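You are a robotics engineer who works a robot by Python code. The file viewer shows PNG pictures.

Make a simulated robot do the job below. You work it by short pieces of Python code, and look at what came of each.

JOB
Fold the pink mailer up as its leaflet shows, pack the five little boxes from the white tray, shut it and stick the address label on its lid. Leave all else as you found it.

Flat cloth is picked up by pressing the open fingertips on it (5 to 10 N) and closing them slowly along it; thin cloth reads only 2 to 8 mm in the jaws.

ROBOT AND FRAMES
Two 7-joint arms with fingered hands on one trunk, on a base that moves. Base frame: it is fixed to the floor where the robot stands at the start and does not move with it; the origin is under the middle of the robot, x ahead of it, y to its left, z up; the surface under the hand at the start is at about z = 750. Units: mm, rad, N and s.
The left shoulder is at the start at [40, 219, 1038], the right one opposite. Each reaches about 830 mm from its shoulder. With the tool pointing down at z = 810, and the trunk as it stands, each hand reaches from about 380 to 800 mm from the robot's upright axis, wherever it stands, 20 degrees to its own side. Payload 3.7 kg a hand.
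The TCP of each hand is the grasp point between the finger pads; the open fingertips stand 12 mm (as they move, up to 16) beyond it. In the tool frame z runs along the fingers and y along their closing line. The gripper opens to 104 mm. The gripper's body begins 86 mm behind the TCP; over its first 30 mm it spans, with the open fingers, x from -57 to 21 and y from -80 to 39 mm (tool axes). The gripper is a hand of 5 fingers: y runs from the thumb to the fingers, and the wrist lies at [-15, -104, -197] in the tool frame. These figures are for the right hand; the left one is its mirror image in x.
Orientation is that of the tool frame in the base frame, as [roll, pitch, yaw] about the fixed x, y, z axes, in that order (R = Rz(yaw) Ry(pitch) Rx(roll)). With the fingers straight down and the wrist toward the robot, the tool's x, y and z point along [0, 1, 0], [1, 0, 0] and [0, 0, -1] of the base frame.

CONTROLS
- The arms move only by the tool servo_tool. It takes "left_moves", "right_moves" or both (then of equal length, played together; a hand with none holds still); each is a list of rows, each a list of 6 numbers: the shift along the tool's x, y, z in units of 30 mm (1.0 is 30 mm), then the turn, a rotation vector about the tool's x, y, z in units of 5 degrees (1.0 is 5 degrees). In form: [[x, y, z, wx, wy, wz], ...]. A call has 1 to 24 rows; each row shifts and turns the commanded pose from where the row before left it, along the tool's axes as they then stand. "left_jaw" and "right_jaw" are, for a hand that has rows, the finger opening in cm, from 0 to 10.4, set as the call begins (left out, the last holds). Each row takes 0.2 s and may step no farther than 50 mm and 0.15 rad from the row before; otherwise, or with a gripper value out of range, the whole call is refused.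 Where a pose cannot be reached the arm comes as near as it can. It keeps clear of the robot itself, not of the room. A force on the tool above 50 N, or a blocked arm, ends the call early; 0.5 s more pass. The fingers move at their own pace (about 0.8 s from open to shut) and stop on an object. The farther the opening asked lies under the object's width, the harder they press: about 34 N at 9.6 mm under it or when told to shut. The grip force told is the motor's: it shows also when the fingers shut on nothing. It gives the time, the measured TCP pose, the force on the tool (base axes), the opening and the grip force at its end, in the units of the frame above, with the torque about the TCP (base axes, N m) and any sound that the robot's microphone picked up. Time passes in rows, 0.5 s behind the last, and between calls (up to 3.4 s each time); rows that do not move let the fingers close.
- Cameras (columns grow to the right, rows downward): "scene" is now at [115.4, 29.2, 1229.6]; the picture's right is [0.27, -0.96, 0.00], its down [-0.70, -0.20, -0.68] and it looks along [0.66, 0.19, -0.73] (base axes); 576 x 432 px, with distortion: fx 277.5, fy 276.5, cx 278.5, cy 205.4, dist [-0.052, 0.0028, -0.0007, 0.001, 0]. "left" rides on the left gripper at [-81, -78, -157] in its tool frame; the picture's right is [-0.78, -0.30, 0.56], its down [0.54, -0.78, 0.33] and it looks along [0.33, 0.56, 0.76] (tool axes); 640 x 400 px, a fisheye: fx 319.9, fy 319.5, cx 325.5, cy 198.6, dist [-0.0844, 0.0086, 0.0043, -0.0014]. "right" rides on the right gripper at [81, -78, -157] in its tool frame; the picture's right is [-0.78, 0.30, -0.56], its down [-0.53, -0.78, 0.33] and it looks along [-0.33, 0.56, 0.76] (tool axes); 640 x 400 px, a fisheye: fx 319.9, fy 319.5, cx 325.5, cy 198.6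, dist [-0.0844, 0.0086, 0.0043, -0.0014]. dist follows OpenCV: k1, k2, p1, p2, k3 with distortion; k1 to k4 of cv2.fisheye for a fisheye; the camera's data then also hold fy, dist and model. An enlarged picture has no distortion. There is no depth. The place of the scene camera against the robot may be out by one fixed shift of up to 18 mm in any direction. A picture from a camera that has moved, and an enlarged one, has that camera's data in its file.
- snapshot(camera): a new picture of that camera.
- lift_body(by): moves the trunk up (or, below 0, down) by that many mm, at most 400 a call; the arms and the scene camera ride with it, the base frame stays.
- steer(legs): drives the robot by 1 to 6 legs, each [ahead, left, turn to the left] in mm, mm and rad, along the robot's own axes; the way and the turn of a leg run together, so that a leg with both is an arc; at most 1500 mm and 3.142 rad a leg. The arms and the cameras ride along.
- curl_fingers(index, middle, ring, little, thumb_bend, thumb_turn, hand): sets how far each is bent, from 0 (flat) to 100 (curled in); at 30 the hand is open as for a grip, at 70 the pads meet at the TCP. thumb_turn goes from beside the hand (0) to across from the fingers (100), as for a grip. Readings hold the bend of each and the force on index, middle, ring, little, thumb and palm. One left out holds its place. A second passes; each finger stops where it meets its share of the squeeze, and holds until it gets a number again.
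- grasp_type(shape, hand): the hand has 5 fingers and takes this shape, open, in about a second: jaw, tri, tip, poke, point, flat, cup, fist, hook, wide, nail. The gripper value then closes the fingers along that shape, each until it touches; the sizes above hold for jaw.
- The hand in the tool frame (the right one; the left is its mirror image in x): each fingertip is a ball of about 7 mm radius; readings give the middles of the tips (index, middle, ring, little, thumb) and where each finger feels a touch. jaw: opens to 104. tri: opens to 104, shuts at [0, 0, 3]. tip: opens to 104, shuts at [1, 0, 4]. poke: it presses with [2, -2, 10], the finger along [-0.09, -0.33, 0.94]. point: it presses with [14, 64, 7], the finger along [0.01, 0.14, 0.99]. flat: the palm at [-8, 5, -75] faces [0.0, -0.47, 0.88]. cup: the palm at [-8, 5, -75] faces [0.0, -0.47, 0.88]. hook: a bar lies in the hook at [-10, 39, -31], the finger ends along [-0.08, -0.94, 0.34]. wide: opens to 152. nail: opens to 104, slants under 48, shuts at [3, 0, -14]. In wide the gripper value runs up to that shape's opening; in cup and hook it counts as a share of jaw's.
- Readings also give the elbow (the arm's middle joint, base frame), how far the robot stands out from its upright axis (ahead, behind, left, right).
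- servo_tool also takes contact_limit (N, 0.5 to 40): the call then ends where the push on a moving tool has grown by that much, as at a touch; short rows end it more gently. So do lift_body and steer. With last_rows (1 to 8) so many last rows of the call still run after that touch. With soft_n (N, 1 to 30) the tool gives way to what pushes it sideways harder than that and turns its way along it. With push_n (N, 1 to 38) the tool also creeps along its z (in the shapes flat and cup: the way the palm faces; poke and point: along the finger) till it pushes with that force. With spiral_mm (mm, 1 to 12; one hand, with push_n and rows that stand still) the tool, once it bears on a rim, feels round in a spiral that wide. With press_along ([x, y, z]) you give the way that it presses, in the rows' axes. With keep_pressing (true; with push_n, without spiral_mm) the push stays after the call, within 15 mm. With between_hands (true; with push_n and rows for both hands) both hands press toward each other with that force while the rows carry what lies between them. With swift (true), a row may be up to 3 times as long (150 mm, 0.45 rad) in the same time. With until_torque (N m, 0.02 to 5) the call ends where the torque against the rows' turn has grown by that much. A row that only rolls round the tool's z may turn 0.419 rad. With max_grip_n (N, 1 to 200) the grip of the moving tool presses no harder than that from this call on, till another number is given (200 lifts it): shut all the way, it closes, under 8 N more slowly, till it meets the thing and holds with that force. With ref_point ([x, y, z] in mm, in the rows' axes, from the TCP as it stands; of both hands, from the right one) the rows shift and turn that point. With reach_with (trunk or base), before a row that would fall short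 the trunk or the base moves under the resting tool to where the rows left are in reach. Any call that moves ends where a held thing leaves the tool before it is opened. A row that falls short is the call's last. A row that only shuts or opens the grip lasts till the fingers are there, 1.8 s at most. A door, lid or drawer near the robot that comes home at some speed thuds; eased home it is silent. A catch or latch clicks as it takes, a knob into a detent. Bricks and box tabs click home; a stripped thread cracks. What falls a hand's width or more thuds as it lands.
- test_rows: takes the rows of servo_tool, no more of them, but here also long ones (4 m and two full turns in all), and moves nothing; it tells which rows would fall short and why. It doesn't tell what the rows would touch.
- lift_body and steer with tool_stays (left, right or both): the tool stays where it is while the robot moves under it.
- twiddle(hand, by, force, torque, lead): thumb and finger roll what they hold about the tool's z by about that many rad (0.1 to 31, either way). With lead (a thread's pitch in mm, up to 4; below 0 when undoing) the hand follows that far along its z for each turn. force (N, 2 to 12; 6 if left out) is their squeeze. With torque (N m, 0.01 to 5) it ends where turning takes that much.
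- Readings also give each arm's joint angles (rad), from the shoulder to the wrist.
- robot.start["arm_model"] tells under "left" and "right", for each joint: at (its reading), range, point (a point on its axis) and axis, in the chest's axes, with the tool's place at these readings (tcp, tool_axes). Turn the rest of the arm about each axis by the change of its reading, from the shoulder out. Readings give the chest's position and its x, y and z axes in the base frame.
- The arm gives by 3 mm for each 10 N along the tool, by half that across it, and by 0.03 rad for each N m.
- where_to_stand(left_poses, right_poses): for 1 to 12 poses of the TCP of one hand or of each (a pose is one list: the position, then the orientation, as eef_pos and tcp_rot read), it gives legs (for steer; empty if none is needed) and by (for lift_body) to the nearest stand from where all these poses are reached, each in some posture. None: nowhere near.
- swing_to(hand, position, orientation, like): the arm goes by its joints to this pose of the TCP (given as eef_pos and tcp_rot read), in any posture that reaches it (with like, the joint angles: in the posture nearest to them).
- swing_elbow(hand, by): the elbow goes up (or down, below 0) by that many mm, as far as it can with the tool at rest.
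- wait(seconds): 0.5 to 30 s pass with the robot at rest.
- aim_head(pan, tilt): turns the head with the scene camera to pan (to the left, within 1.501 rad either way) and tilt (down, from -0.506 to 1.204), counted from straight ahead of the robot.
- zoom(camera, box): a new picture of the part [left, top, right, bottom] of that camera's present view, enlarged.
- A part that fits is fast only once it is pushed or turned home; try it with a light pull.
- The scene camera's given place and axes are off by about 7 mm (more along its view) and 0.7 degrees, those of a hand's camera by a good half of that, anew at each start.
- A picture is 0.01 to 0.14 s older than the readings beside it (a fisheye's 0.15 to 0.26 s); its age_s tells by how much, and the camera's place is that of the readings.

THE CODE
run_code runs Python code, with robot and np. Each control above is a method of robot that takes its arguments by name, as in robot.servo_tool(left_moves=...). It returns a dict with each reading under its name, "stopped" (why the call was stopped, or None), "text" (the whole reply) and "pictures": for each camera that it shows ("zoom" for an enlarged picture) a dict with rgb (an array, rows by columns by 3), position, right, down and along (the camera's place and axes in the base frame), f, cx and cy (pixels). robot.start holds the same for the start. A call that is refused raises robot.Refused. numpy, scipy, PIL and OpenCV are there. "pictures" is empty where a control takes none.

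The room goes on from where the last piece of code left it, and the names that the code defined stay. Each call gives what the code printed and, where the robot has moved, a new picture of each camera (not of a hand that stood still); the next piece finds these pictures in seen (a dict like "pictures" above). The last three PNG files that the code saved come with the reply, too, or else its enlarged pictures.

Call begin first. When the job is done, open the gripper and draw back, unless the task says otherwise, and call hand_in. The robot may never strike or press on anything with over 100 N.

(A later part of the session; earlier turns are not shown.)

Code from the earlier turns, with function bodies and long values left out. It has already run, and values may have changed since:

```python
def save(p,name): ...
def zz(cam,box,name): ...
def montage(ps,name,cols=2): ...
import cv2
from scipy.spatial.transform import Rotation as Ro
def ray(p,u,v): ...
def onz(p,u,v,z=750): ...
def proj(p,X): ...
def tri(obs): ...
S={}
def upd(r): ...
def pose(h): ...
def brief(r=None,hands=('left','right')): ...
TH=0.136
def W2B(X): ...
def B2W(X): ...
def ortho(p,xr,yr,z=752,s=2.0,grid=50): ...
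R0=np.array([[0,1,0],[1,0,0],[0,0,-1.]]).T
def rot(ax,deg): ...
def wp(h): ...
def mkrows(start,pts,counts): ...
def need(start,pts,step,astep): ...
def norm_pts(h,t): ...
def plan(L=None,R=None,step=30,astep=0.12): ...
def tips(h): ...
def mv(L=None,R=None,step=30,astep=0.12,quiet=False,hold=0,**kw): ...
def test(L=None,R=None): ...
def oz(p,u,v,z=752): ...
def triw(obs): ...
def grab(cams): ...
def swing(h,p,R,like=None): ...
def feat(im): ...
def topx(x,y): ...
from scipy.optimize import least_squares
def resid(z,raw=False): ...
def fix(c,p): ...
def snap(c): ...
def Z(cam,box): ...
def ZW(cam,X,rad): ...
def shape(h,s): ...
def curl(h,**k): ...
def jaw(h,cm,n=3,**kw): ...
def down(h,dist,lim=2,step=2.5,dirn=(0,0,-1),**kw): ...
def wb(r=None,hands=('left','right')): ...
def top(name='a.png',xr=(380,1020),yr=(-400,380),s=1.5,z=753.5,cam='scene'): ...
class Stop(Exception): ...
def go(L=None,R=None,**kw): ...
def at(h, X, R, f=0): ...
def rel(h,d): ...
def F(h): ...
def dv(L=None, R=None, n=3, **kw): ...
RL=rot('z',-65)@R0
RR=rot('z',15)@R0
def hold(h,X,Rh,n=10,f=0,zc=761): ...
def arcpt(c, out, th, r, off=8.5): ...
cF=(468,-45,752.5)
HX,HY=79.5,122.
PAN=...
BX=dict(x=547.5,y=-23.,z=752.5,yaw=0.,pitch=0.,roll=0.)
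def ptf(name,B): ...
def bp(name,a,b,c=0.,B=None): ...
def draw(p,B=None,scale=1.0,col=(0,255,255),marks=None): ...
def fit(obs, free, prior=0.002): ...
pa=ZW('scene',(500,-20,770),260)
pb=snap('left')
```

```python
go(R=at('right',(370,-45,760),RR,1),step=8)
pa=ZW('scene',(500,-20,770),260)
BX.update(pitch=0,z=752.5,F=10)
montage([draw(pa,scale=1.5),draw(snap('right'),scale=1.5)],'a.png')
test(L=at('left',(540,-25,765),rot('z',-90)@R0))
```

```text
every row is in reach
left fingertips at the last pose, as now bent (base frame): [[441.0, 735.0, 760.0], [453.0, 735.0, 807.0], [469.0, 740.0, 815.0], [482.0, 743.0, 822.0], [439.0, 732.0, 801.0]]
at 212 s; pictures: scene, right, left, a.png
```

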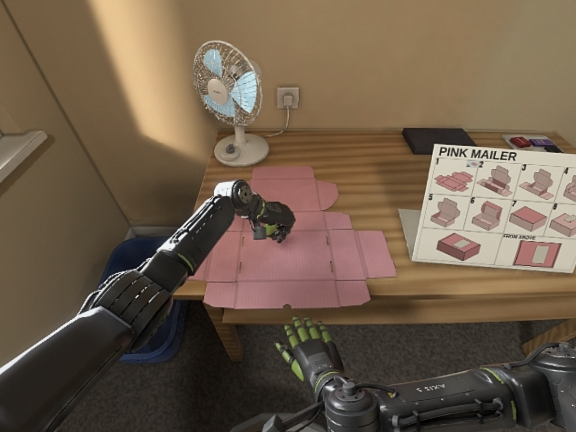

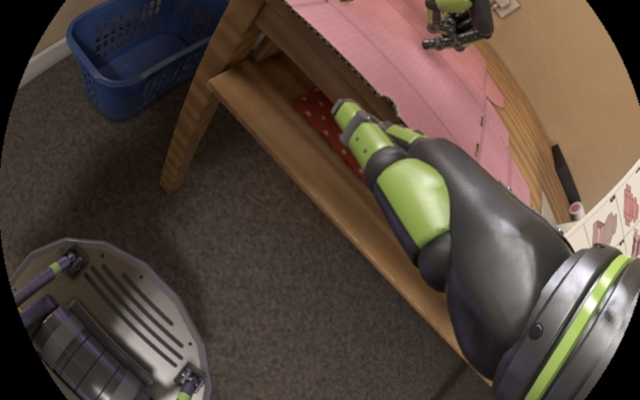

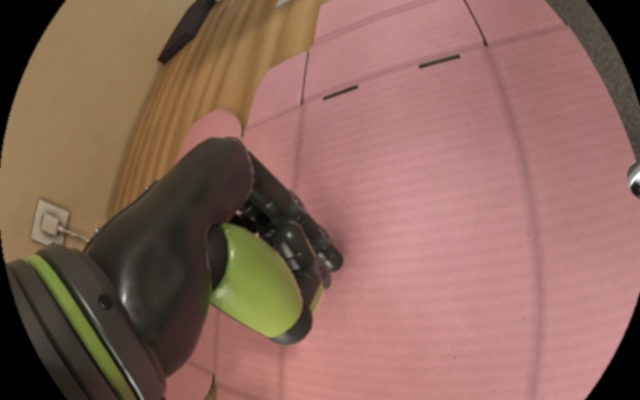

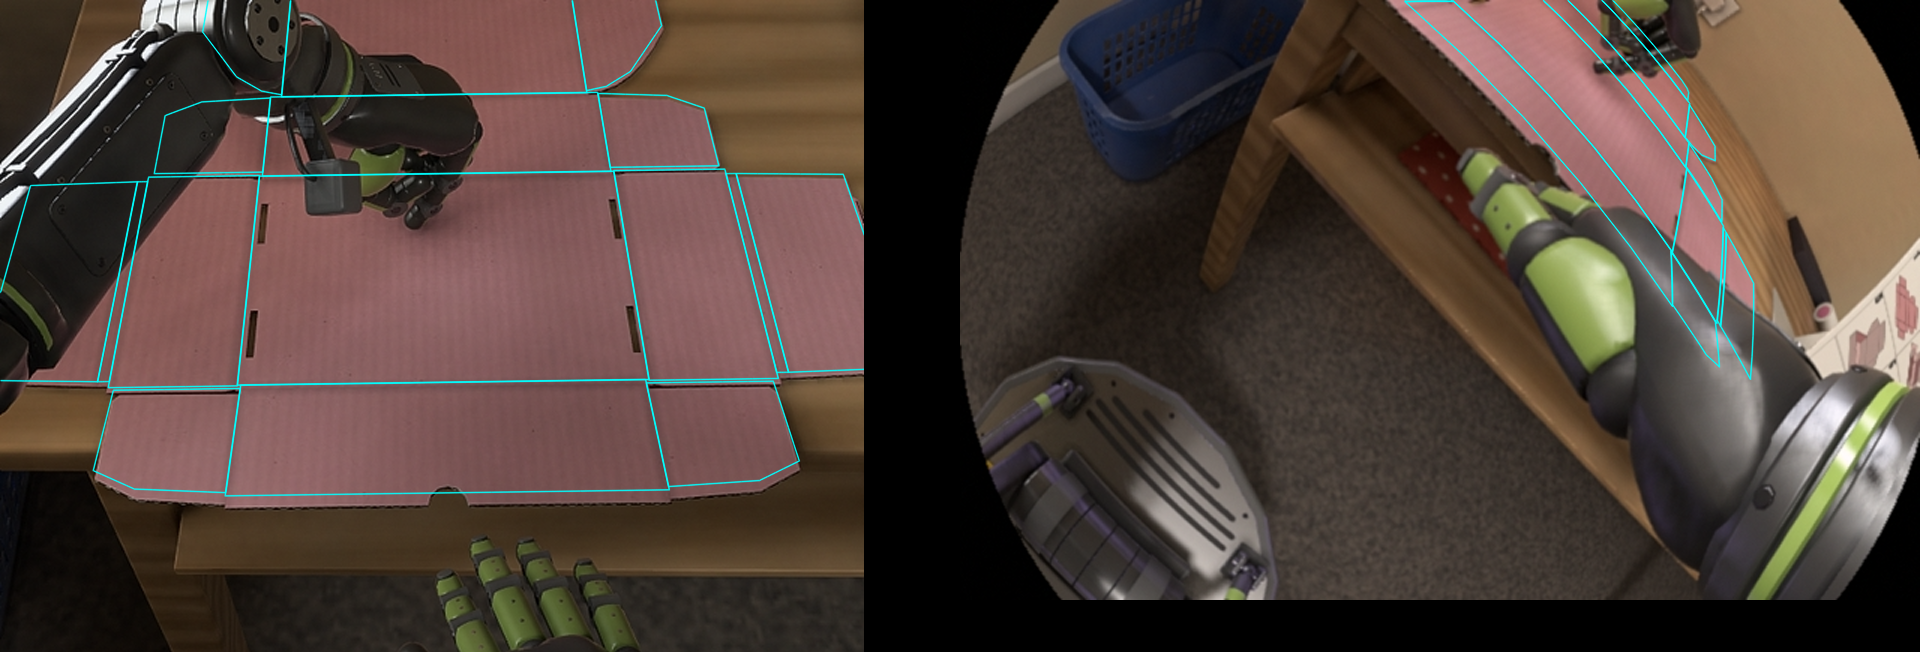

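```python
RL=rot('z',-88)@R0
go(L=rel('left',[0,0,25]))
hold('left',(535,-25),RL,n=15)
RR=rot('z',10)@rot('y',-12)@R0
go(R=at('right',(365,-45,738),RR,1))
r=mv(R=at('right',(412,-45,738),RR,1),step=6,contact_limit=6)
cF=(469,-45,752.5)
for th in(15,30,45,60,75,90):
    r=mv(R=at('right',arcpt(cF,(-1,0,0),th,57),RR,1),step=4,contact_limit=8); print(th,tips('right')[1], np.round(F('left'),1))
    if r['stopped']: break
BX.update(x=548.5,F=90)
pa=ZW('scene',(500,-20,770),260)
montage([draw(pa,scale=1.5),draw(snap('left'),scale=1.5)],'a.png')
```

```text
STOP: stopped in row 8 (left hand): the force on the tool changed by as much as was asked; the commanded pose now li
L [539.2 -23.9 764.6] z [-0. -0. -1.] y [ 0.04 -1.    0.  ] F [-0.8  1.1  0.9] w 0.0 ff [1.0, 0.0, 0.1, 0.0, 0.1, 0.0]
L [539.2 -25.1 763.7] z [-0.   -0.01 -1.  ] y [ 0.04 -1.    0.01] F [-2.  -2.  14.6] w 0.0 ff [13.8, 0.0, 0.0, 0.0, 0.1, 0.0]
tip [536.224 -24.177 761.395]
R [312.2 -51.5 697.9] z [ 0.2   0.04 -0.98] y [0.96 0.17 0.2 ] F [-0.3 -0.9 -0.9] w 0.0 ff [0.1, 0.6, 0.1, 0.0, 0.0, 0.1]
R [311.  -49.4 714.8] z [ 0.2   0.04 -0.98] y [0.96 0.17 0.21] F [-0.9 -0.3 -3.7] w 0.0 ff [0.0, 3.0, 0.0, 0.0, 0.1, 0.1]
15 [410.351 -41.471 753.294] [-3.4 -0.1 15.1]
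R [314.3 -54.5 737.1] z [ 0.2   0.03 -0.98] y [0.96 0.18 0.2 ] F [-2.5  1.5 -4.1] w 0.0 ff [0.0, 4.1, 0.0, 0.0, 0.0, 0.0]
30 [414.528 -46.562 778.416] [-2.5  0.9 16. ]
R [323.8 -53.8 743.4] z [ 0.21  0.04 -0.98] y [0.96 0.17 0.21] F [-4.2 -0.5 -2.8] w 0.0 ff [0.2, 4.4, 1.1, 0.1, 0.0, 0.0]
45 [421.685 -49.125 781.489] [-0.6  1.3 15.7]
R [334.4 -49.6 760.3] z [ 0.2   0.03 -0.98] y [0.97 0.16 0.2 ] F [-4.1 -2.  -3.9] w 0.0 ff [0.0, 5.0, 0.0, 0.0, 0.0, 0.0]
60 [433.692 -43.777 799.921] [-1.  -0.6 16.3]
R [348.  -49.5 767. ] z [ 0.21  0.04 -0.98] y [0.96 0.17 0.21] F [-3.9 -1.3 -3. ] w 0.0 ff [0.0, 4.3, 0.0, 0.0, 0.0, 0.0]
75 [448.263 -42.844 809.441] [-0.6 -0.9 14.4]
R [358.9 -50.9 768.3] z [ 0.21  0.04 -0.98] y [0.96 0.18 0.22] F [-3.4  0.6 -0.2] w 0.0 ff [0.0, 3.3, 0.0, 0.0, 0.0, 0.0]
90 [459.397 -43.082 812.677] [ 0.1 -0.5 14.9]
at 230 s; pictures: scene, right, left, a.png
```

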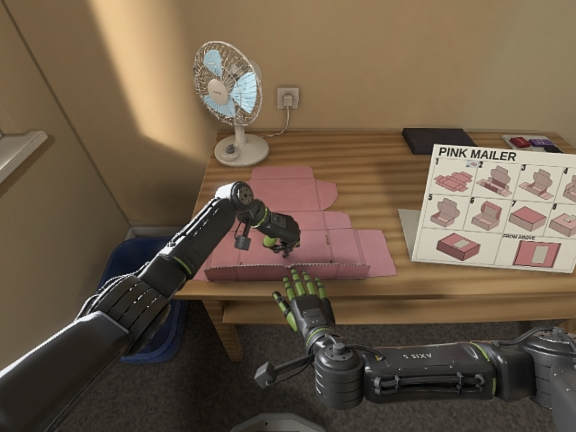

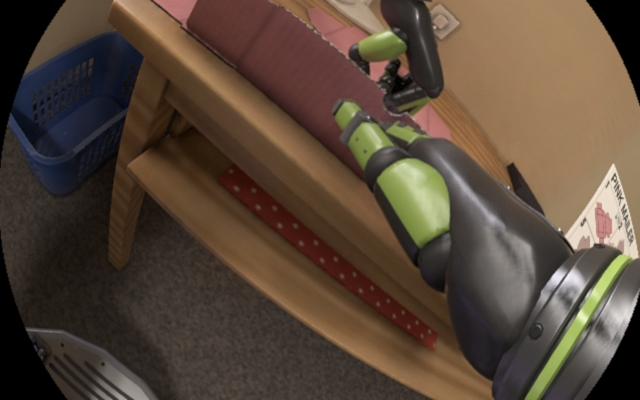

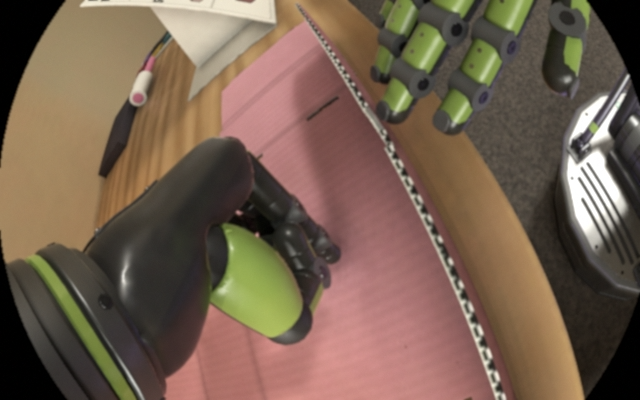

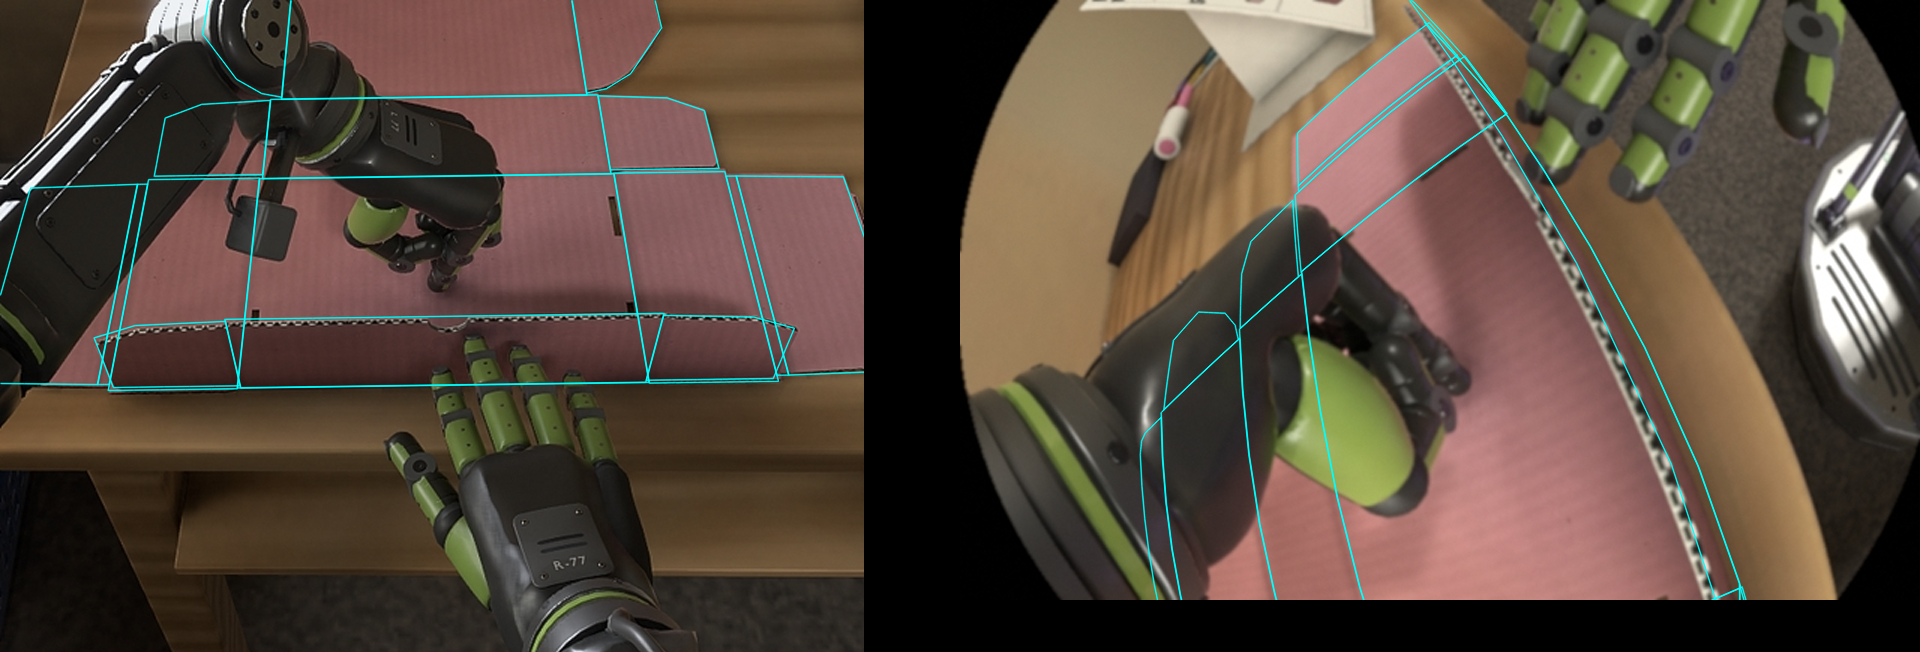

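```python
go(R=at('right',(380,-45,800),RR,1),step=8)
pa=ZW('scene',(500,-20,770),260); pb=snap('left')
BX.update(F=60)
montage([draw(pa,scale=1.5),draw(pb,scale=1.5)],'a.png')
upd(robot.wait(seconds=10))
pa=ZW('scene',(500,-20,770),260); pb=snap('left')
montage([draw(pa,scale=1.5),draw(pb,scale=1.5)],'b.png')
```

```text
at 243 s; pictures: scene, right, a.png, b.png
```

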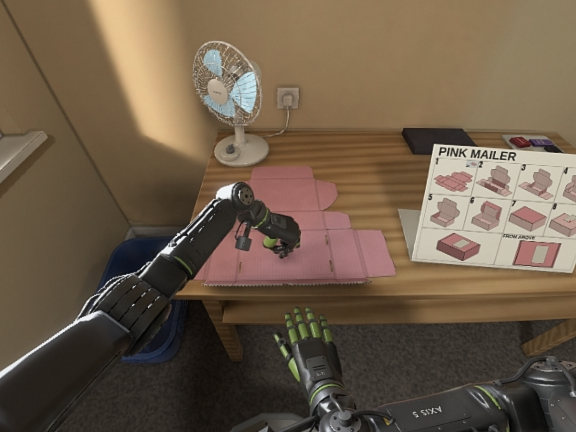

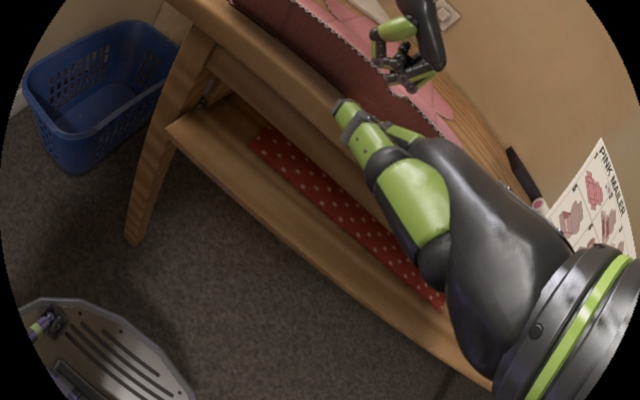

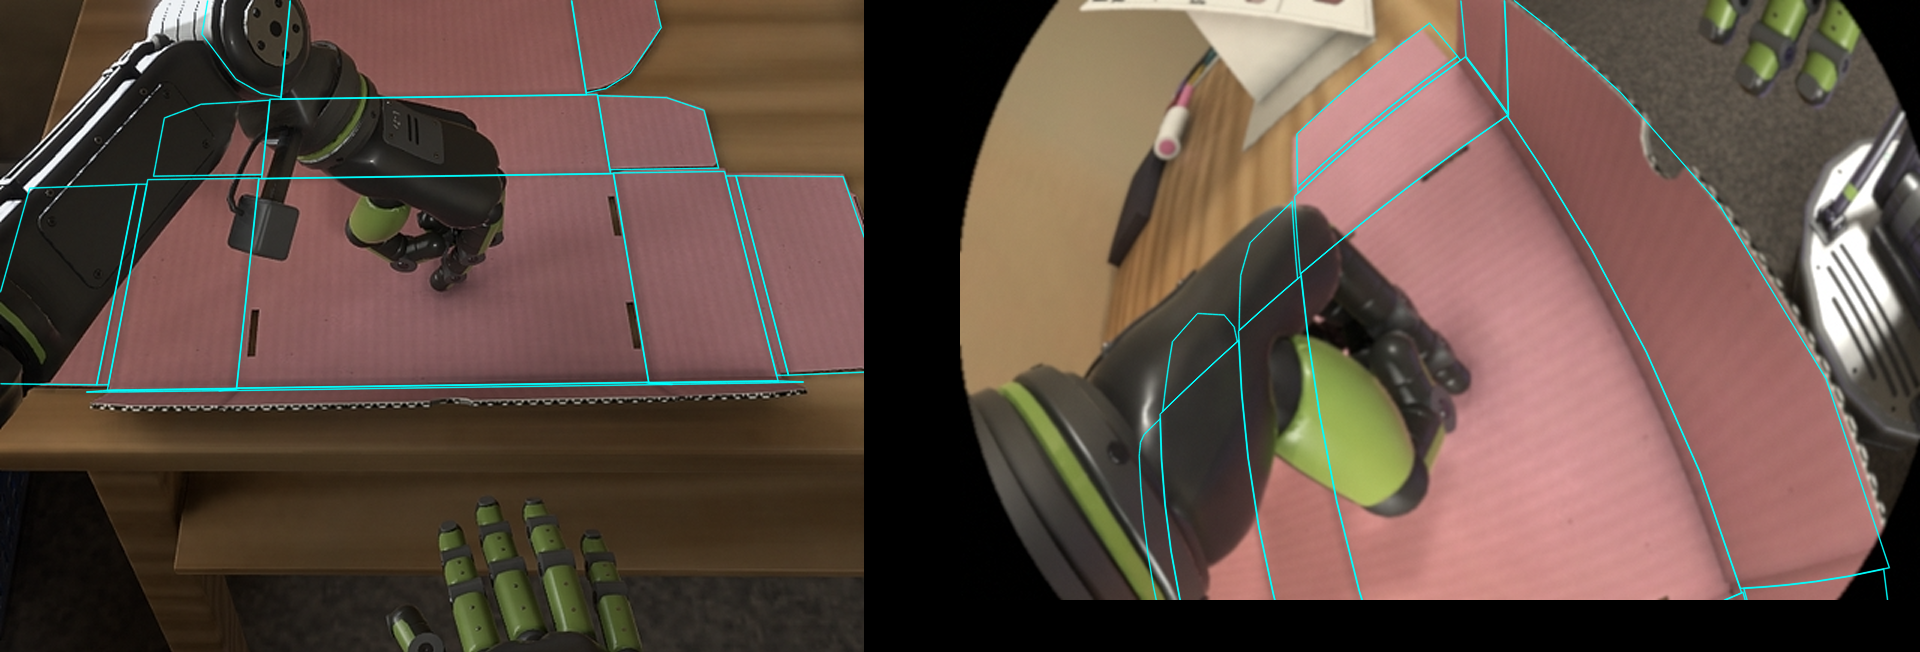

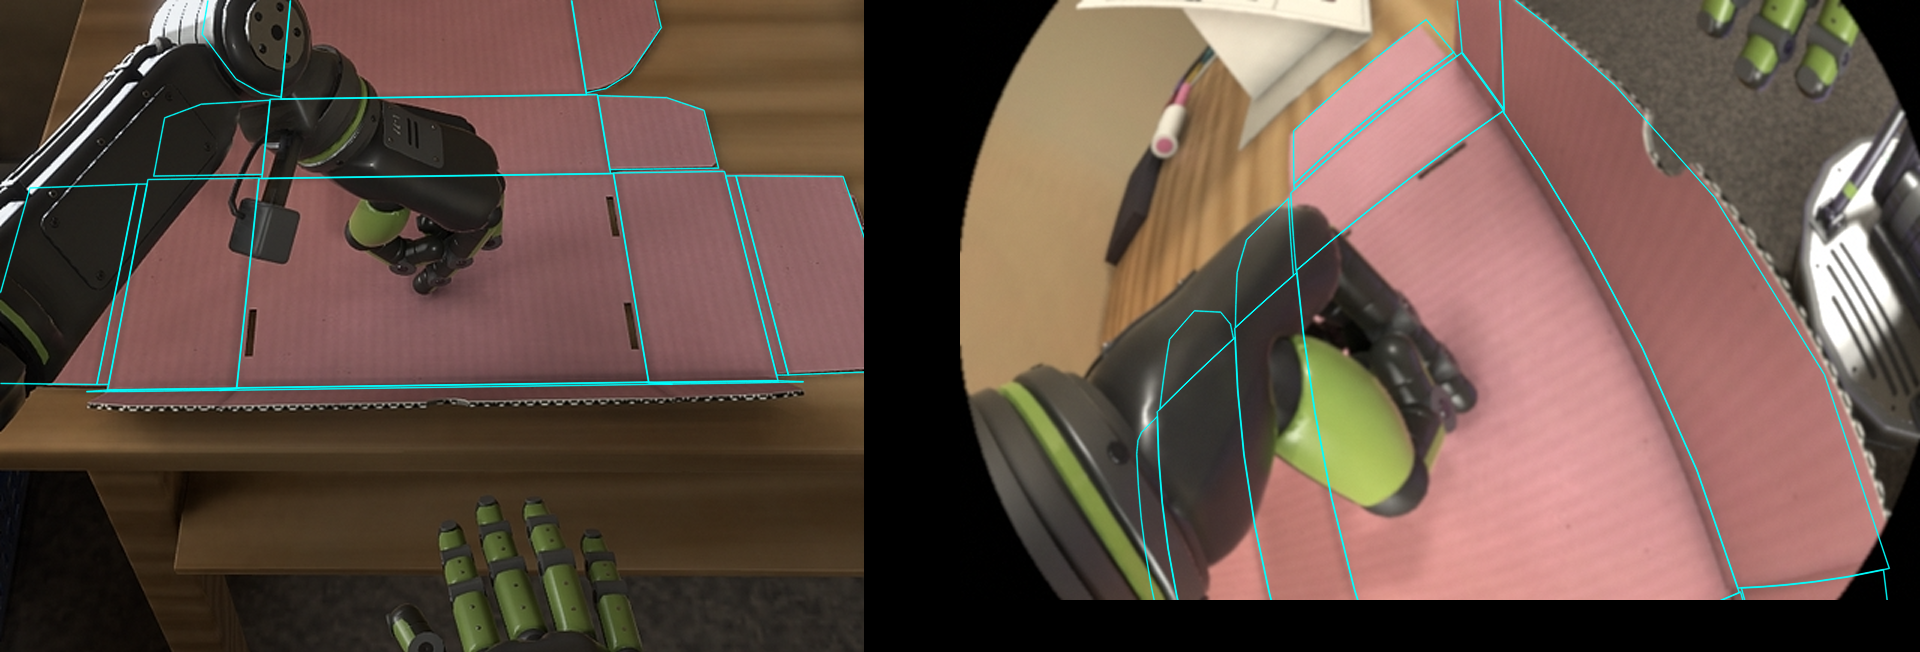

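```python
go(L=rel('left',[0,0,40]))
shape('left','point'); upd(robot.wait(seconds=1))
RL=rot('z',-88)@rot('y',5)@R0
hold('left',(562,-25),RL,n=11)
RR=rot('z',10)@R0
go(R=at('right',arcpt(cF,(-1,0,0),40,57),RR,1),step=15)
def sweep(h,c,out,ths,r,Rh,f=1,lim=9,off=8.5,step=5,verbose=True):
    for th in ths:
        Rq=Rh(th) if callable(Rh) else Rh
        rr=r(th) if callable(r) else r
        q=mv(**{h[0].upper():at(h,arcpt(c,out,th,rr,off),Rq,f)},step=step,contact_limit=lim,quiet=True)
        o='left' if h=='right' else 'right'
        if verbose: print(th,np.round(tips(h)[f],1) if isinstance(f,int) else np.round(wp(h)[0],1),'F',np.round(F(h),1),S[h+'_finger forces'],'other',np.round(F(o),1))
        if 'out of reach' in q['text']: wb(q,(h,))
        if q['stopped']: return False
    return True
sweep('right',cF,(-1,0,0),[60,80,95,110,120,127],57,RR)
pa=ZW('scene',(500,-20,770),260); pb=snap('left'); BX.update(F=125)
montage([draw(pa,scale=1.5),draw(pb,scale=1.5)],'a.png')
sweep('right',cF,(-1,0,0),[100,70],57,RR,verbose=False)
go(R=at('right',(400,-45,830),RR,1),step=15)
pa=ZW('scene',(500,-20,770),260); pb=snap('left'); BX.update(F=90)
montage([draw(pa,scale=1.5),draw(pb,scale=1.5)],'b.png')
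```

```text
STOP: stopped in row 8 (left hand): the force on the tool changed by as much as was asked; the commanded pose now li
L [575.3  39.4 763.6] z [ 0.    0.09 -1.  ] y [ 0.04 -1.   -0.09] F [-0.7  0.7  0.6] w 0.0 ff [1.3, 0.0, 0.0, 0.1, 0.0, 0.0]
L [576.6  38.7 762.5] z [-0.    0.07 -1.  ] y [ 0.03 -1.   -0.07] F [-1.6  3.3 11.3] w 0.0 ff [11.2, 0.0, 0.0, 0.0, 0.0, 0.0]
tip [564.575 -24.484 759.068]
60 [431.1 -45.2 798.2] F [-0.3 -0.1 -0.2] [0.0, 0.0, 1.0, 0.0, 0.1, 0.0] other [-0.3  3.5 12.1]
80 [451.5 -44.6 810.1] F [-2.3 -0.1 -1.9] [0.0, 3.0, 0.0, 0.0, 0.0, 0.0] other [-0.6  1.7 11.6]
95 [469.6 -44.9 814.6] F [-3.1  0.5  1.1] [0.0, 3.1, 0.1, 0.0, 0.0, 0.0] other [-0.7  1.2 10.8]
110 [480.2 -43.4 807. ] F [-3.6  0.5  1.6] [0.1, 4.0, 0.0, 0.1, 0.0, 0.1] other [ 0.3  1.9 11.8]
120 [489.  -45.2 805.8] F [-2.9  1.1  1.6] [0.0, 4.1, 0.0, 0.0, 0.0, 0.1] other [0.3 2.5 9.8]
127 [494.4 -45.5 800.8] F [-4.2  0.7  0.7] [0.0, 4.1, 0.0, 0.0, 0.0, 0.0] other [0.4 0.9 9.2]
at 265 s; pictures: scene, right, left, a.png, b.png
```

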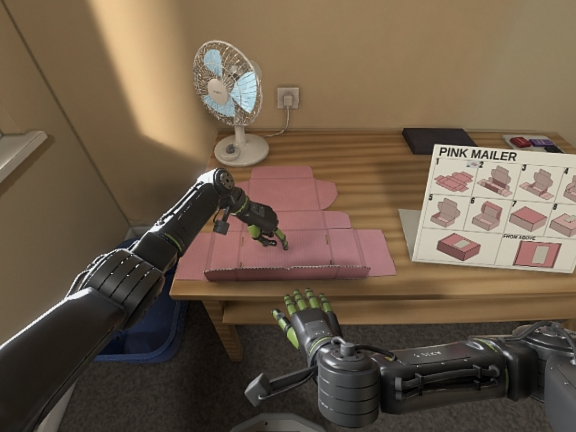

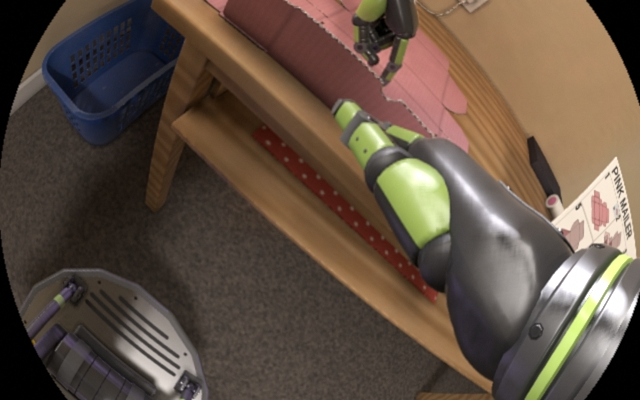

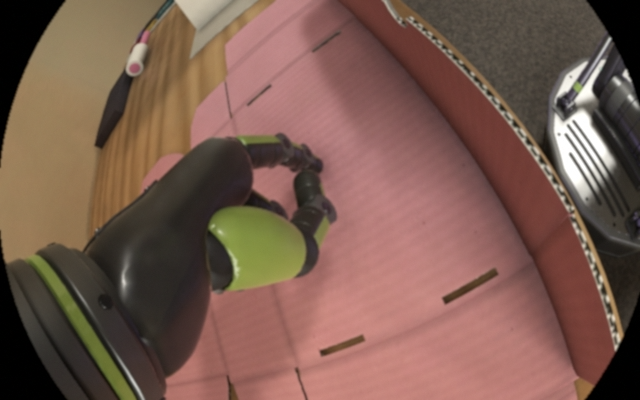

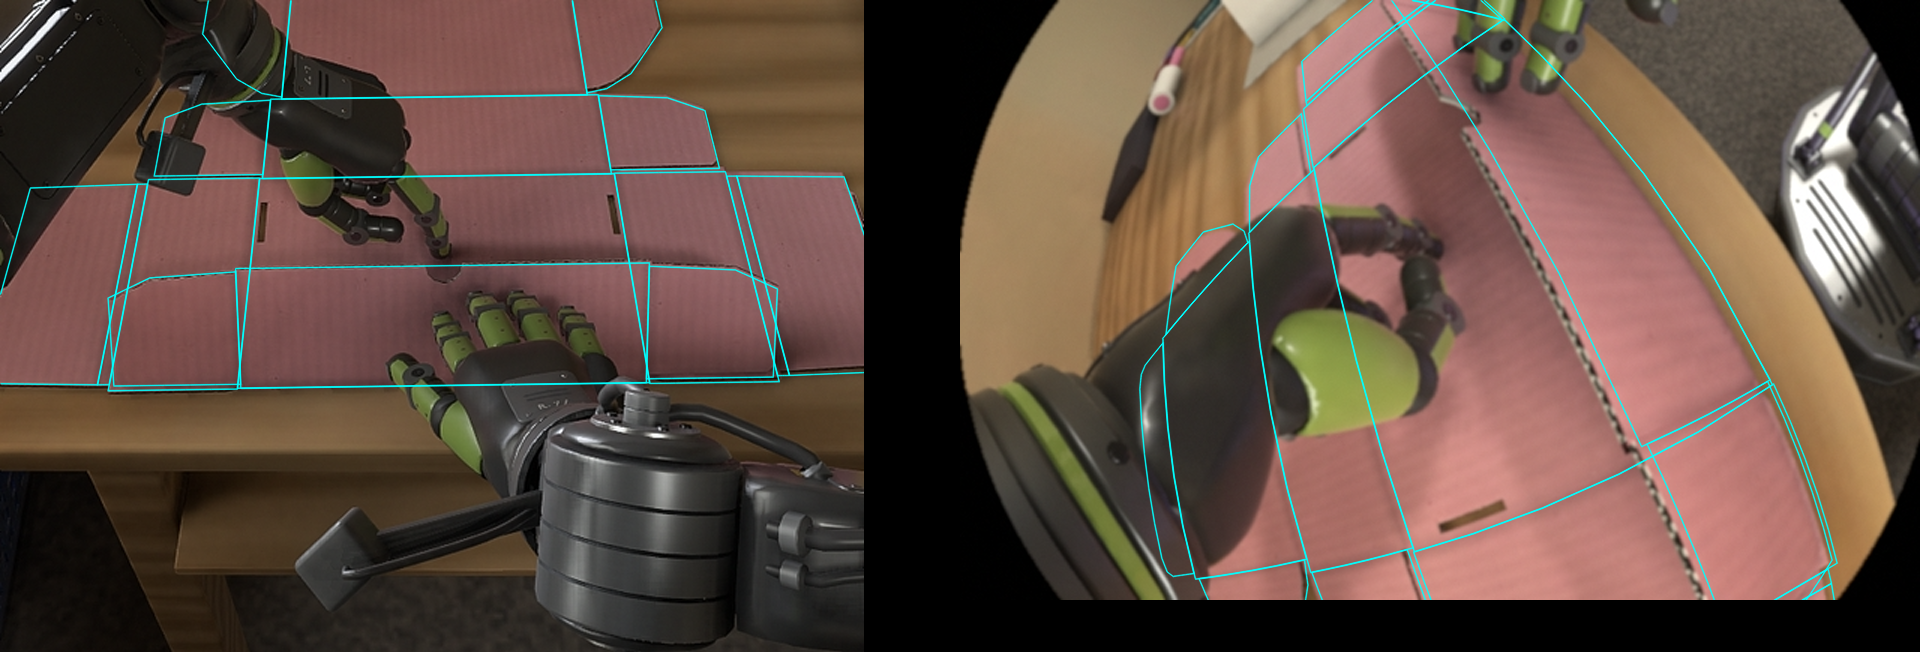

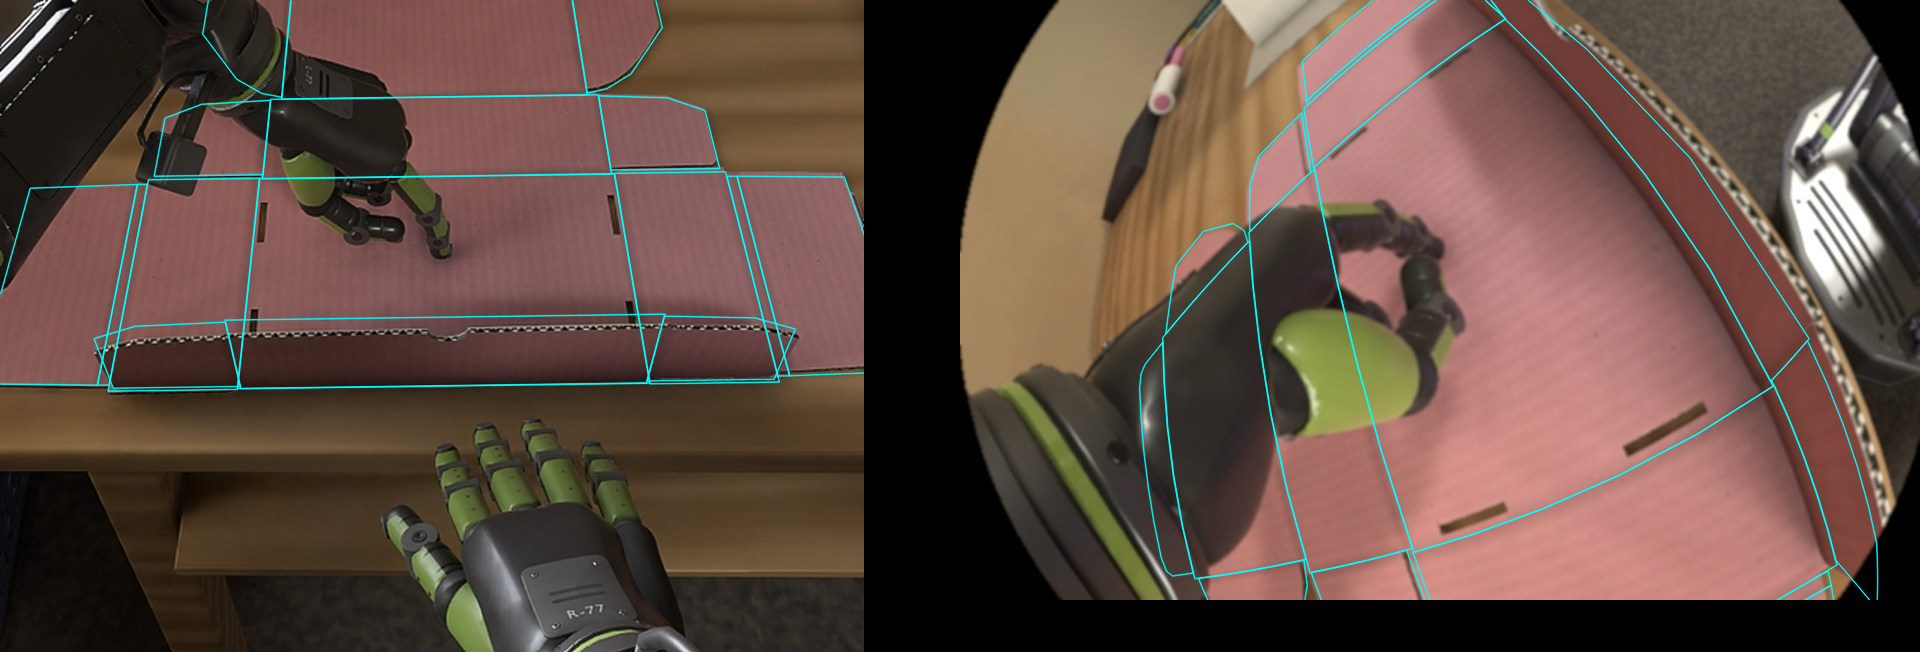

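```python
go(R=at('right',arcpt(cF,(-1,0,0),70,57),RR,1),step=15)
sweep('right',cF,(-1,0,0),[95,115,125,132],57,RR)
sweep('right',cF,(-1,0,0),[100,70],57,RR,verbose=False)
go(R=at('right',(430,-45,900),RR,1),step=15)
pb=snap('left'); BX.update(F=90)
go(L=rel('left',[0,0,130]))
go(L=((500,300,980),rot('z',-30)@R0),R=((470,-150,960),R0))
def where():
    x,y,h=S['robot x, y, heading']; return np.append(B2W([x,y,0])[:2],h-TH)
def drive(x,y,h=0,**kw):
    c=where(); d=np.array([x,y])-c[:2]; a=c[2]
    leg=[float(d[0]*np.cos(a)+d[1]*np.sin(a)),float(-d[0]*np.sin(a)+d[1]*np.cos(a)),0.]
    legs=[leg]+([[0.,0.,float(h-a)]] if abs(h-a)>0.02 else [])
    r=upd(robot.steer(legs=legs,**kw)); wb(r,()); print('robot',where(),S['stands out']); 
    if r['stopped']: raise Stop(r['stopped'])
drive(70,60)
upd(robot.lift_body(by=-50)); upd(robot.aim_head(pan=0,tilt=0.85))
shape('right','tri')
pa=ZW('scene',(560,-20,770),330)
montage([draw(pa,scale=1.5),draw(pb,scale=1.5)],'b.png'); wb()
```

```text
95 [464.  -45.4 809.4] F [-0.7  0.1 -0.2] [0.0, 1.3, 0.1, 0.0, 0.0, 0.0] other [ 0.8  0.6 11. ]
115 [489.1 -46.4 813.2] F [-3.2  0.7  0.3] [0.0, 3.2, 0.0, 0.0, 0.1, 0.0] other [ 0.8  1.  10.1]
125 [498.8 -45.3 806.2] F [-2.1 -1.6  2.4] [0.2, 2.7, 0.1, 0.0, 0.0, 0.0] other [ 1.2  1.5 11. ]
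132 [499.3 -43.8 799.5] F [-1.8  0.2  3.7] [0.1, 3.7, 0.0, 0.0, 0.0, 0.0] other [ 0.8  1.1 10.9]
robot [68.206 58.089  0.002] [584.0, 326.0, 496.0, 499.0]
L [569.4 359.6 926.8] z [-0.  0. -1.] y [ 0.86 -0.5  -0.01] F [0.4 0.5 0.2] w 0.0 ff [0.1, 0.1, 0.0, 0.1, 0.1, 0.0]
R [540.3 -88.3 911.2] z [-0. -0. -1.] y [ 1.    0.01 -0.  ] F [ 0.1 -0.  -0.1] w 99.1 ff [0.0, 0.0, 0.1, 0.1, 0.0, 0.0]
at 288 s; pictures: scene, right, left, b.png
```

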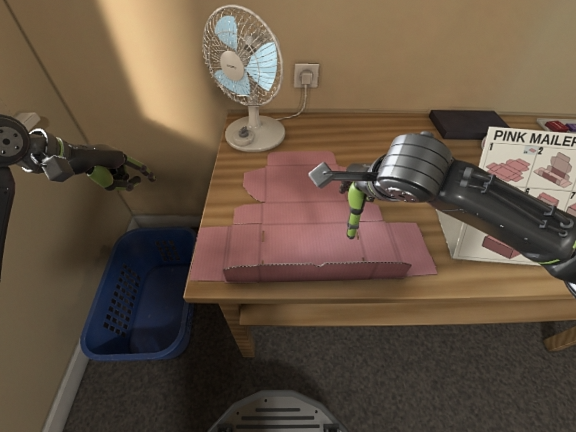

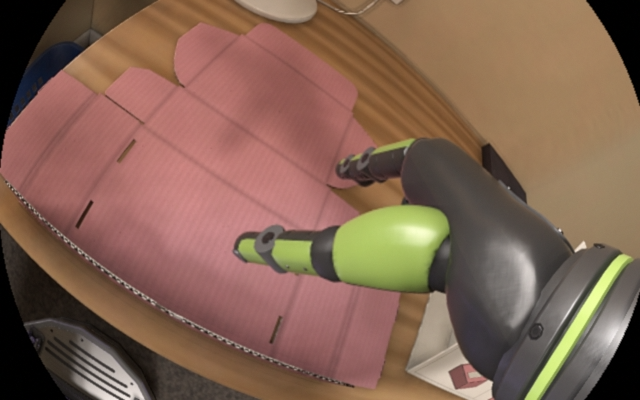

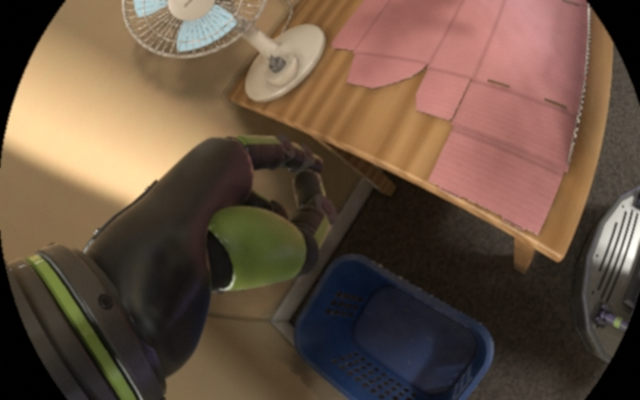

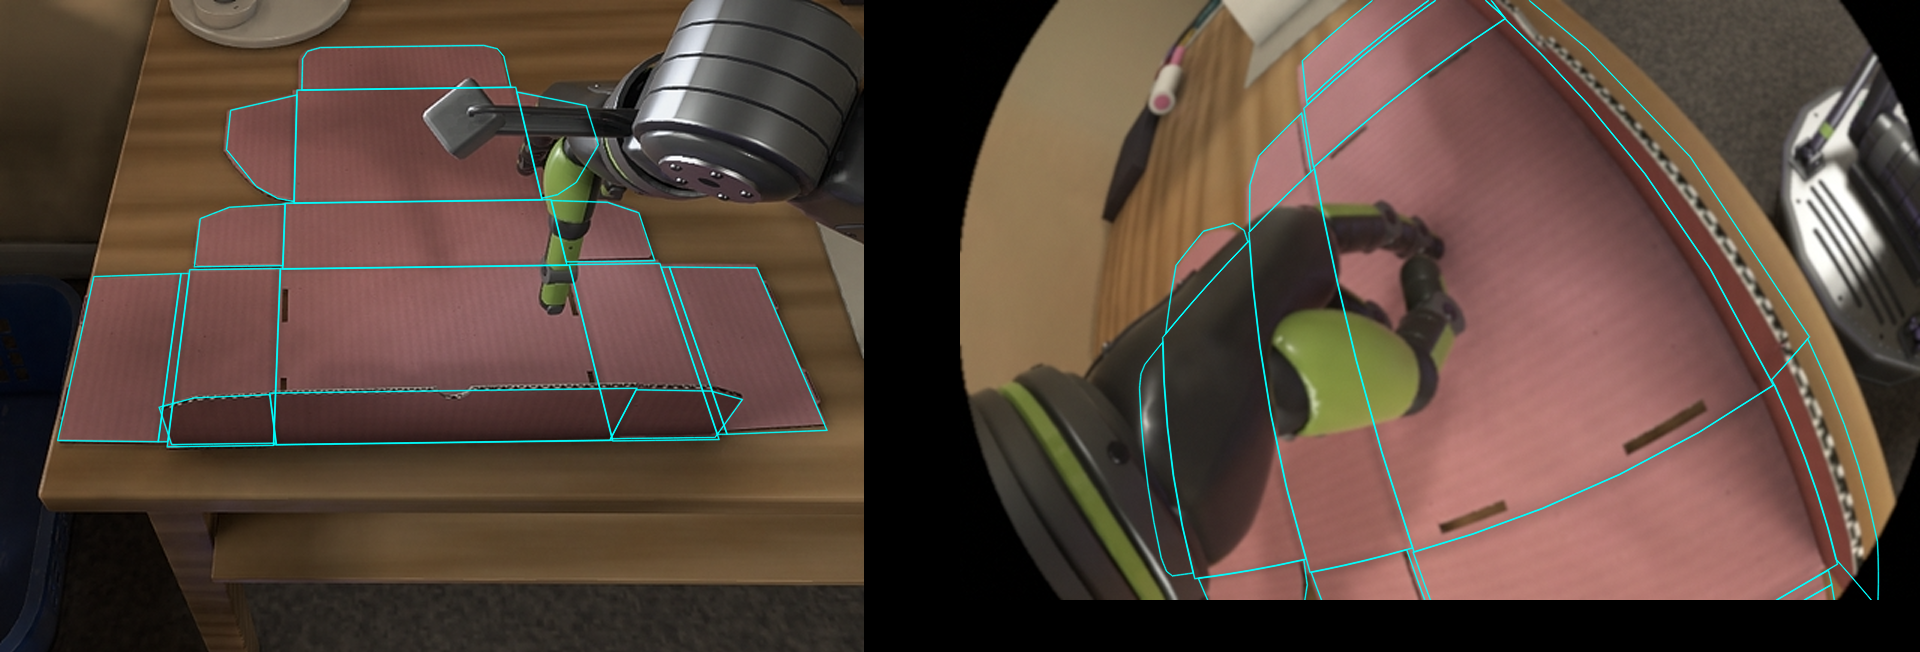

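```python
BX['F']=92
jaw('right',5.0,n=5); print(S['right_fingertips'])
Pg=bp('F',-132,-40); print(Pg)
go(R=[(Pg+[0,0,80],R0),(Pg,R0)],step=15)
r=jaw('right',0,n=6,max_grip_n=12); wb(r,('right',)); print(S['right_fingertips'],S['right_finger_force'])
def carry_pts(h,poses):
    p,R=wp(h); out=[]
    for x,y,yaw in poses:
        Rz=rot('z',yaw-BX['yaw']); out.append((Rz@(p-[BX['x'],BX['y'],0])+[x,y,0],Rz@R))
    return out
path=[(544,-15,15),(540,-8,30),(540,0,45),(548,18,58),(562,40,70),(585,60,80),(610,80,90)]
test(R=carry_pts('right',path))
```

```text
[[7.8, 32.1, 4.3], [-8.0, 32.1, 3.8], [-25.4, -7.3, -56.0], [-36.3, -8.2, -61.9], [0.0, -32.5, 3.2]]
[471.003 -63.931 804.968]
R [470.2 -62.9 804.7] z [-0. -0. -1.] y [ 1. -0. -0.] F [ 0.4 -0.5 -0.8] w 0.1 ff [8.1, 2.8, 0.0, 0.1, 10.7, 0.1]
[[9.6, 3.6, 3.9], [-7.7, 4.2, 3.1], [-24.7, -8.4, -63.4], [-35.8, -7.7, -68.0], [1.9, -9.7, 2.9]] 11.5
every row is in reach
right fingertips at the last pose, as now bent (base frame): [[537.0, 776.0, 801.0], [555.0, 779.0, 802.0], [573.0, 769.0, 868.0], [584.0, 772.0, 873.0], [548.0, 765.0, 802.0]]
at 296 s; pictures: scene, right
```

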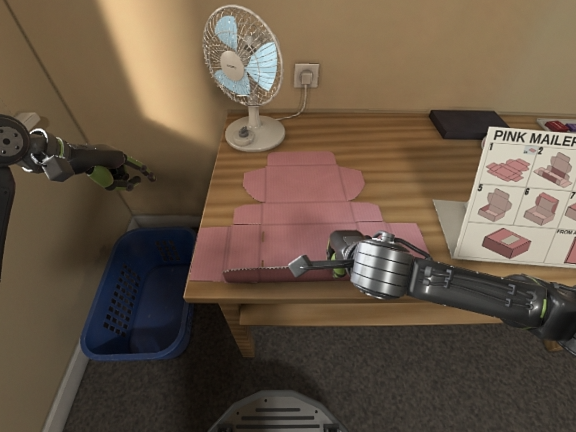

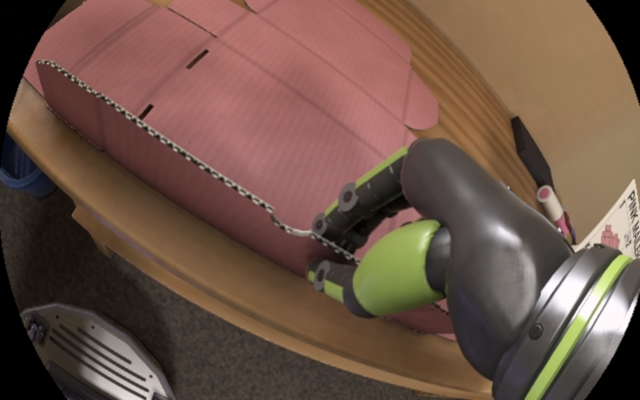

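```python
AM=robot.start['arm_model']
def armpts(h,q=None):
    m=AM[h]; q=S[h+'_joint angles'] if q is None else q
    Rr=np.eye(3); t=np.zeros(3); pts=[]
    for i in range(7):
        p=np.array(m['point'][i]); a=np.array(m['axis'][i]); pts.append(Rr@p+t)
        Rj=Ro.from_rotvec(a/np.linalg.norm(a)*(q[i]-m['at'][i])).as_matrix()
        t=Rr@(p-Rj@p)+t; Rr=Rr@Rj
    pts.append(Rr@np.array(m['tcp'])+t)
    C=np.array(S['chest axes']).T
    return B2W(np.array(pts)@C.T+S['chest position'])
LEAF=[np.array(B2W(x)) for x in([458,402,755],[551,378,1044],[631,-1,1030],[472,-11,755])]
LP=np.array([(LEAF[0]*(1-a)+LEAF[1]*a)*(1-b)+(LEAF[3]*(1-a)+LEAF[2]*a)*b for a in np.linspace(0,1,16) for b in np.linspace(0,1,20)])
def clear(h):
    P=armpts(h); p,R=wp(h); sg=1 if h=='right' else -1
    segs=[(P[1],P[3],60),(P[3],P[5],55),(P[5],p+R@[-15*sg,0,-90],50),(p+R@[81*sg,-78,-157],p+R@[80*sg,-78,-157],28)]
    dl=df=dw=1e9
    for a,b,rad in segs:
        Q=np.array([a+(b-a)*t for t in np.linspace(0,1,12)])
        dl=min(dl,np.linalg.norm(Q[:,None]-LP[None],axis=2).min()-rad)
        df=min(df,np.linalg.norm(Q-[1000,145,1014],axis=1).min()-rad-145)
        dw=min(dw,800-Q[:,1].max()-rad)
    return dict(leaf=int(dl),fan=int(df),sill=int(dw),elbow=np.round(P[3]).tolist())
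def carry(h,poses,step=10,astep=0.07,lim=None):
    pts=carry_pts(h,poses)
    for pt,ps_ in zip(pts,poses):
        go(**{h[0].upper():pt},step=step,astep=astep); BX.update(x=ps_[0],y=ps_[1],yaw=ps_[2]); c=clear(h); print(ps_,np.round(F(h),1),c)
        if min(c['leaf'],c['fan'],c['sill'])<35: raise Stop('near')
print(LEAF,clear('right'))
carry('right',path[:3])
save({'rgb':draw(ZW('scene',(600,0,770),420),scale=1.5)},'a.png')
```

```text
[array([ 510.515, -355.499,  755.   ]), array([ 599.402, -391.886, 1044.   ]), array([ 627.278, -778.233, 1030.   ]), array([ 468.391, -766.583,  755.   ])] {'leaf': 213, 'fan': 391, 'sill': 753, 'elbow': [291.0, -362.0, 970.0]}
(544, -15, 15) [-0.4 -1.  -0.4] {'leaf': 218, 'fan': 386, 'sill': 788, 'elbow': [275.0, -391.0, 994.0]}
(540, -8, 30) [ 1.  -0.3  2.6] {'leaf': 203, 'fan': 371, 'sill': 817, 'elbow': [271.0, -405.0, 1013.0]}
(540, 0, 45) [0.4 0.  2.4] {'leaf': 175, 'fan': 351, 'sill': 845, 'elbow': [280.0, -409.0, 1032.0]}
at 300 s; pictures: scene, right, a.png
```

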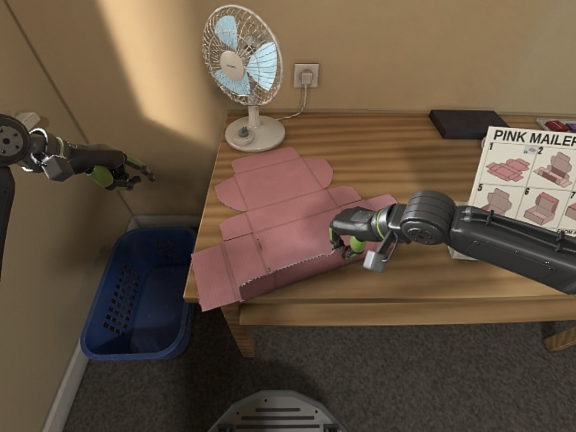

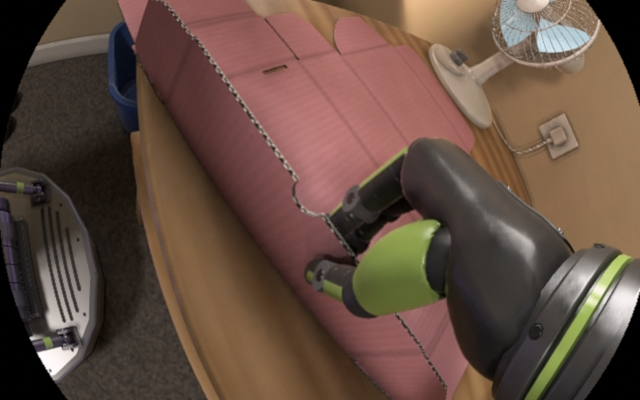

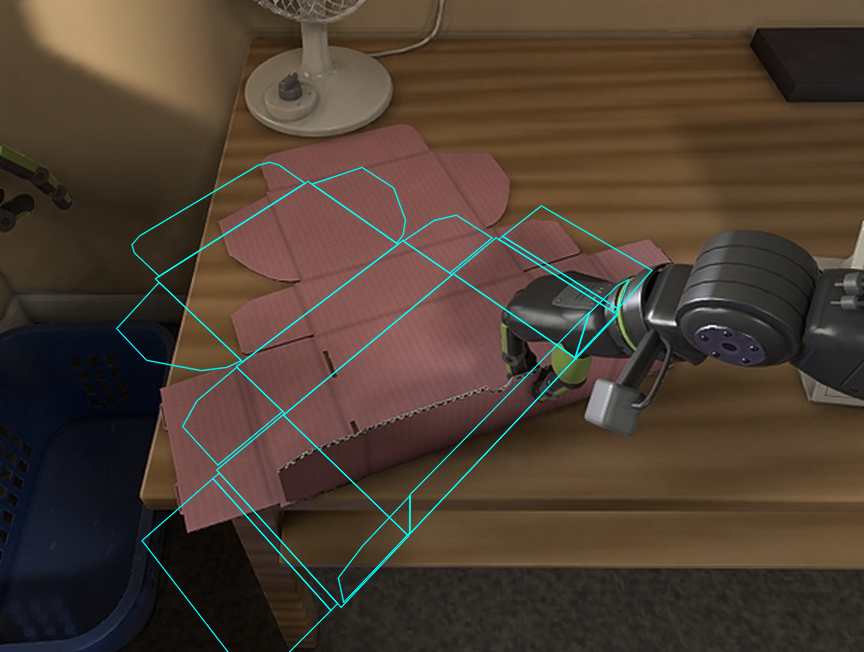

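```python
pa=ZW('scene',(600,0,770),420)
def sc_(obs,s): return [(o[0],(o[1]+0.5)/s-0.5,(o[2]+0.5)/s-0.5)+tuple(o[3:]) for o in obs]
BX.update(yaw=20)
fit(sc_([(pa,330,364,'base',42,117),(pa,161,389,'iL',74,278.5),(pa,187,531,'iL',-74,278.5),(pa,654,240,'iR',74,-278.5),(pa,219,226,'dL',280,178),(pa,493,153,'dR',280,-178),(pa,280,470,'FL',-137,195)],1.5),['x','y','yaw','F'])
dv(R=[0,0,2.5])
shape('left','tip'); upd(robot.wait(seconds=1.5))
def bw(a,b,c,pose_=None):
    x,y,yaw=pose_ if pose_ is not None else (BX['x'],BX['y'],BX['yaw'])
    return rot('z',yaw)@np.array([a,b,c],float)+[x,y,752.5]
RL=rot('z',-35)@R0
go(L=at('left',bw(-55,100,150),RL)); print(clear('left'))
go(L=at('left',bw(-55,100,55),RL),step=15); print(tips('left'))
save({'rgb':draw(ZW('scene',(600,0,770),420),scale=1.5)},'a.png')
```

```text
{'x': 564.2, 'y': -25.0, 'yaw': 19.9, 'F': 95.3} res [1.9 0.5 2.7 2.5 5.6 1.8 1.7]
R [513.4 -84.3 805.4] z [ 0.01 -0.   -1.  ] y [0.71 0.71 0.  ] F [-1.6  0.3 -1.3] w 0.0 ff [8.1, 2.6, 0.0, 0.0, 10.6, 0.1]
{'leaf': 442, 'fan': 367, 'sill': 378, 'elbow': [306.0, 361.0, 902.0]}
[[478.606  50.223 808.691]
 [433.173  93.396 857.614]
 [438.872 108.841 866.229]
 [445.766 117.683 872.028]
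 [382.442 118.267 808.214]]
at 308 s; pictures: scene, left, a.png
```

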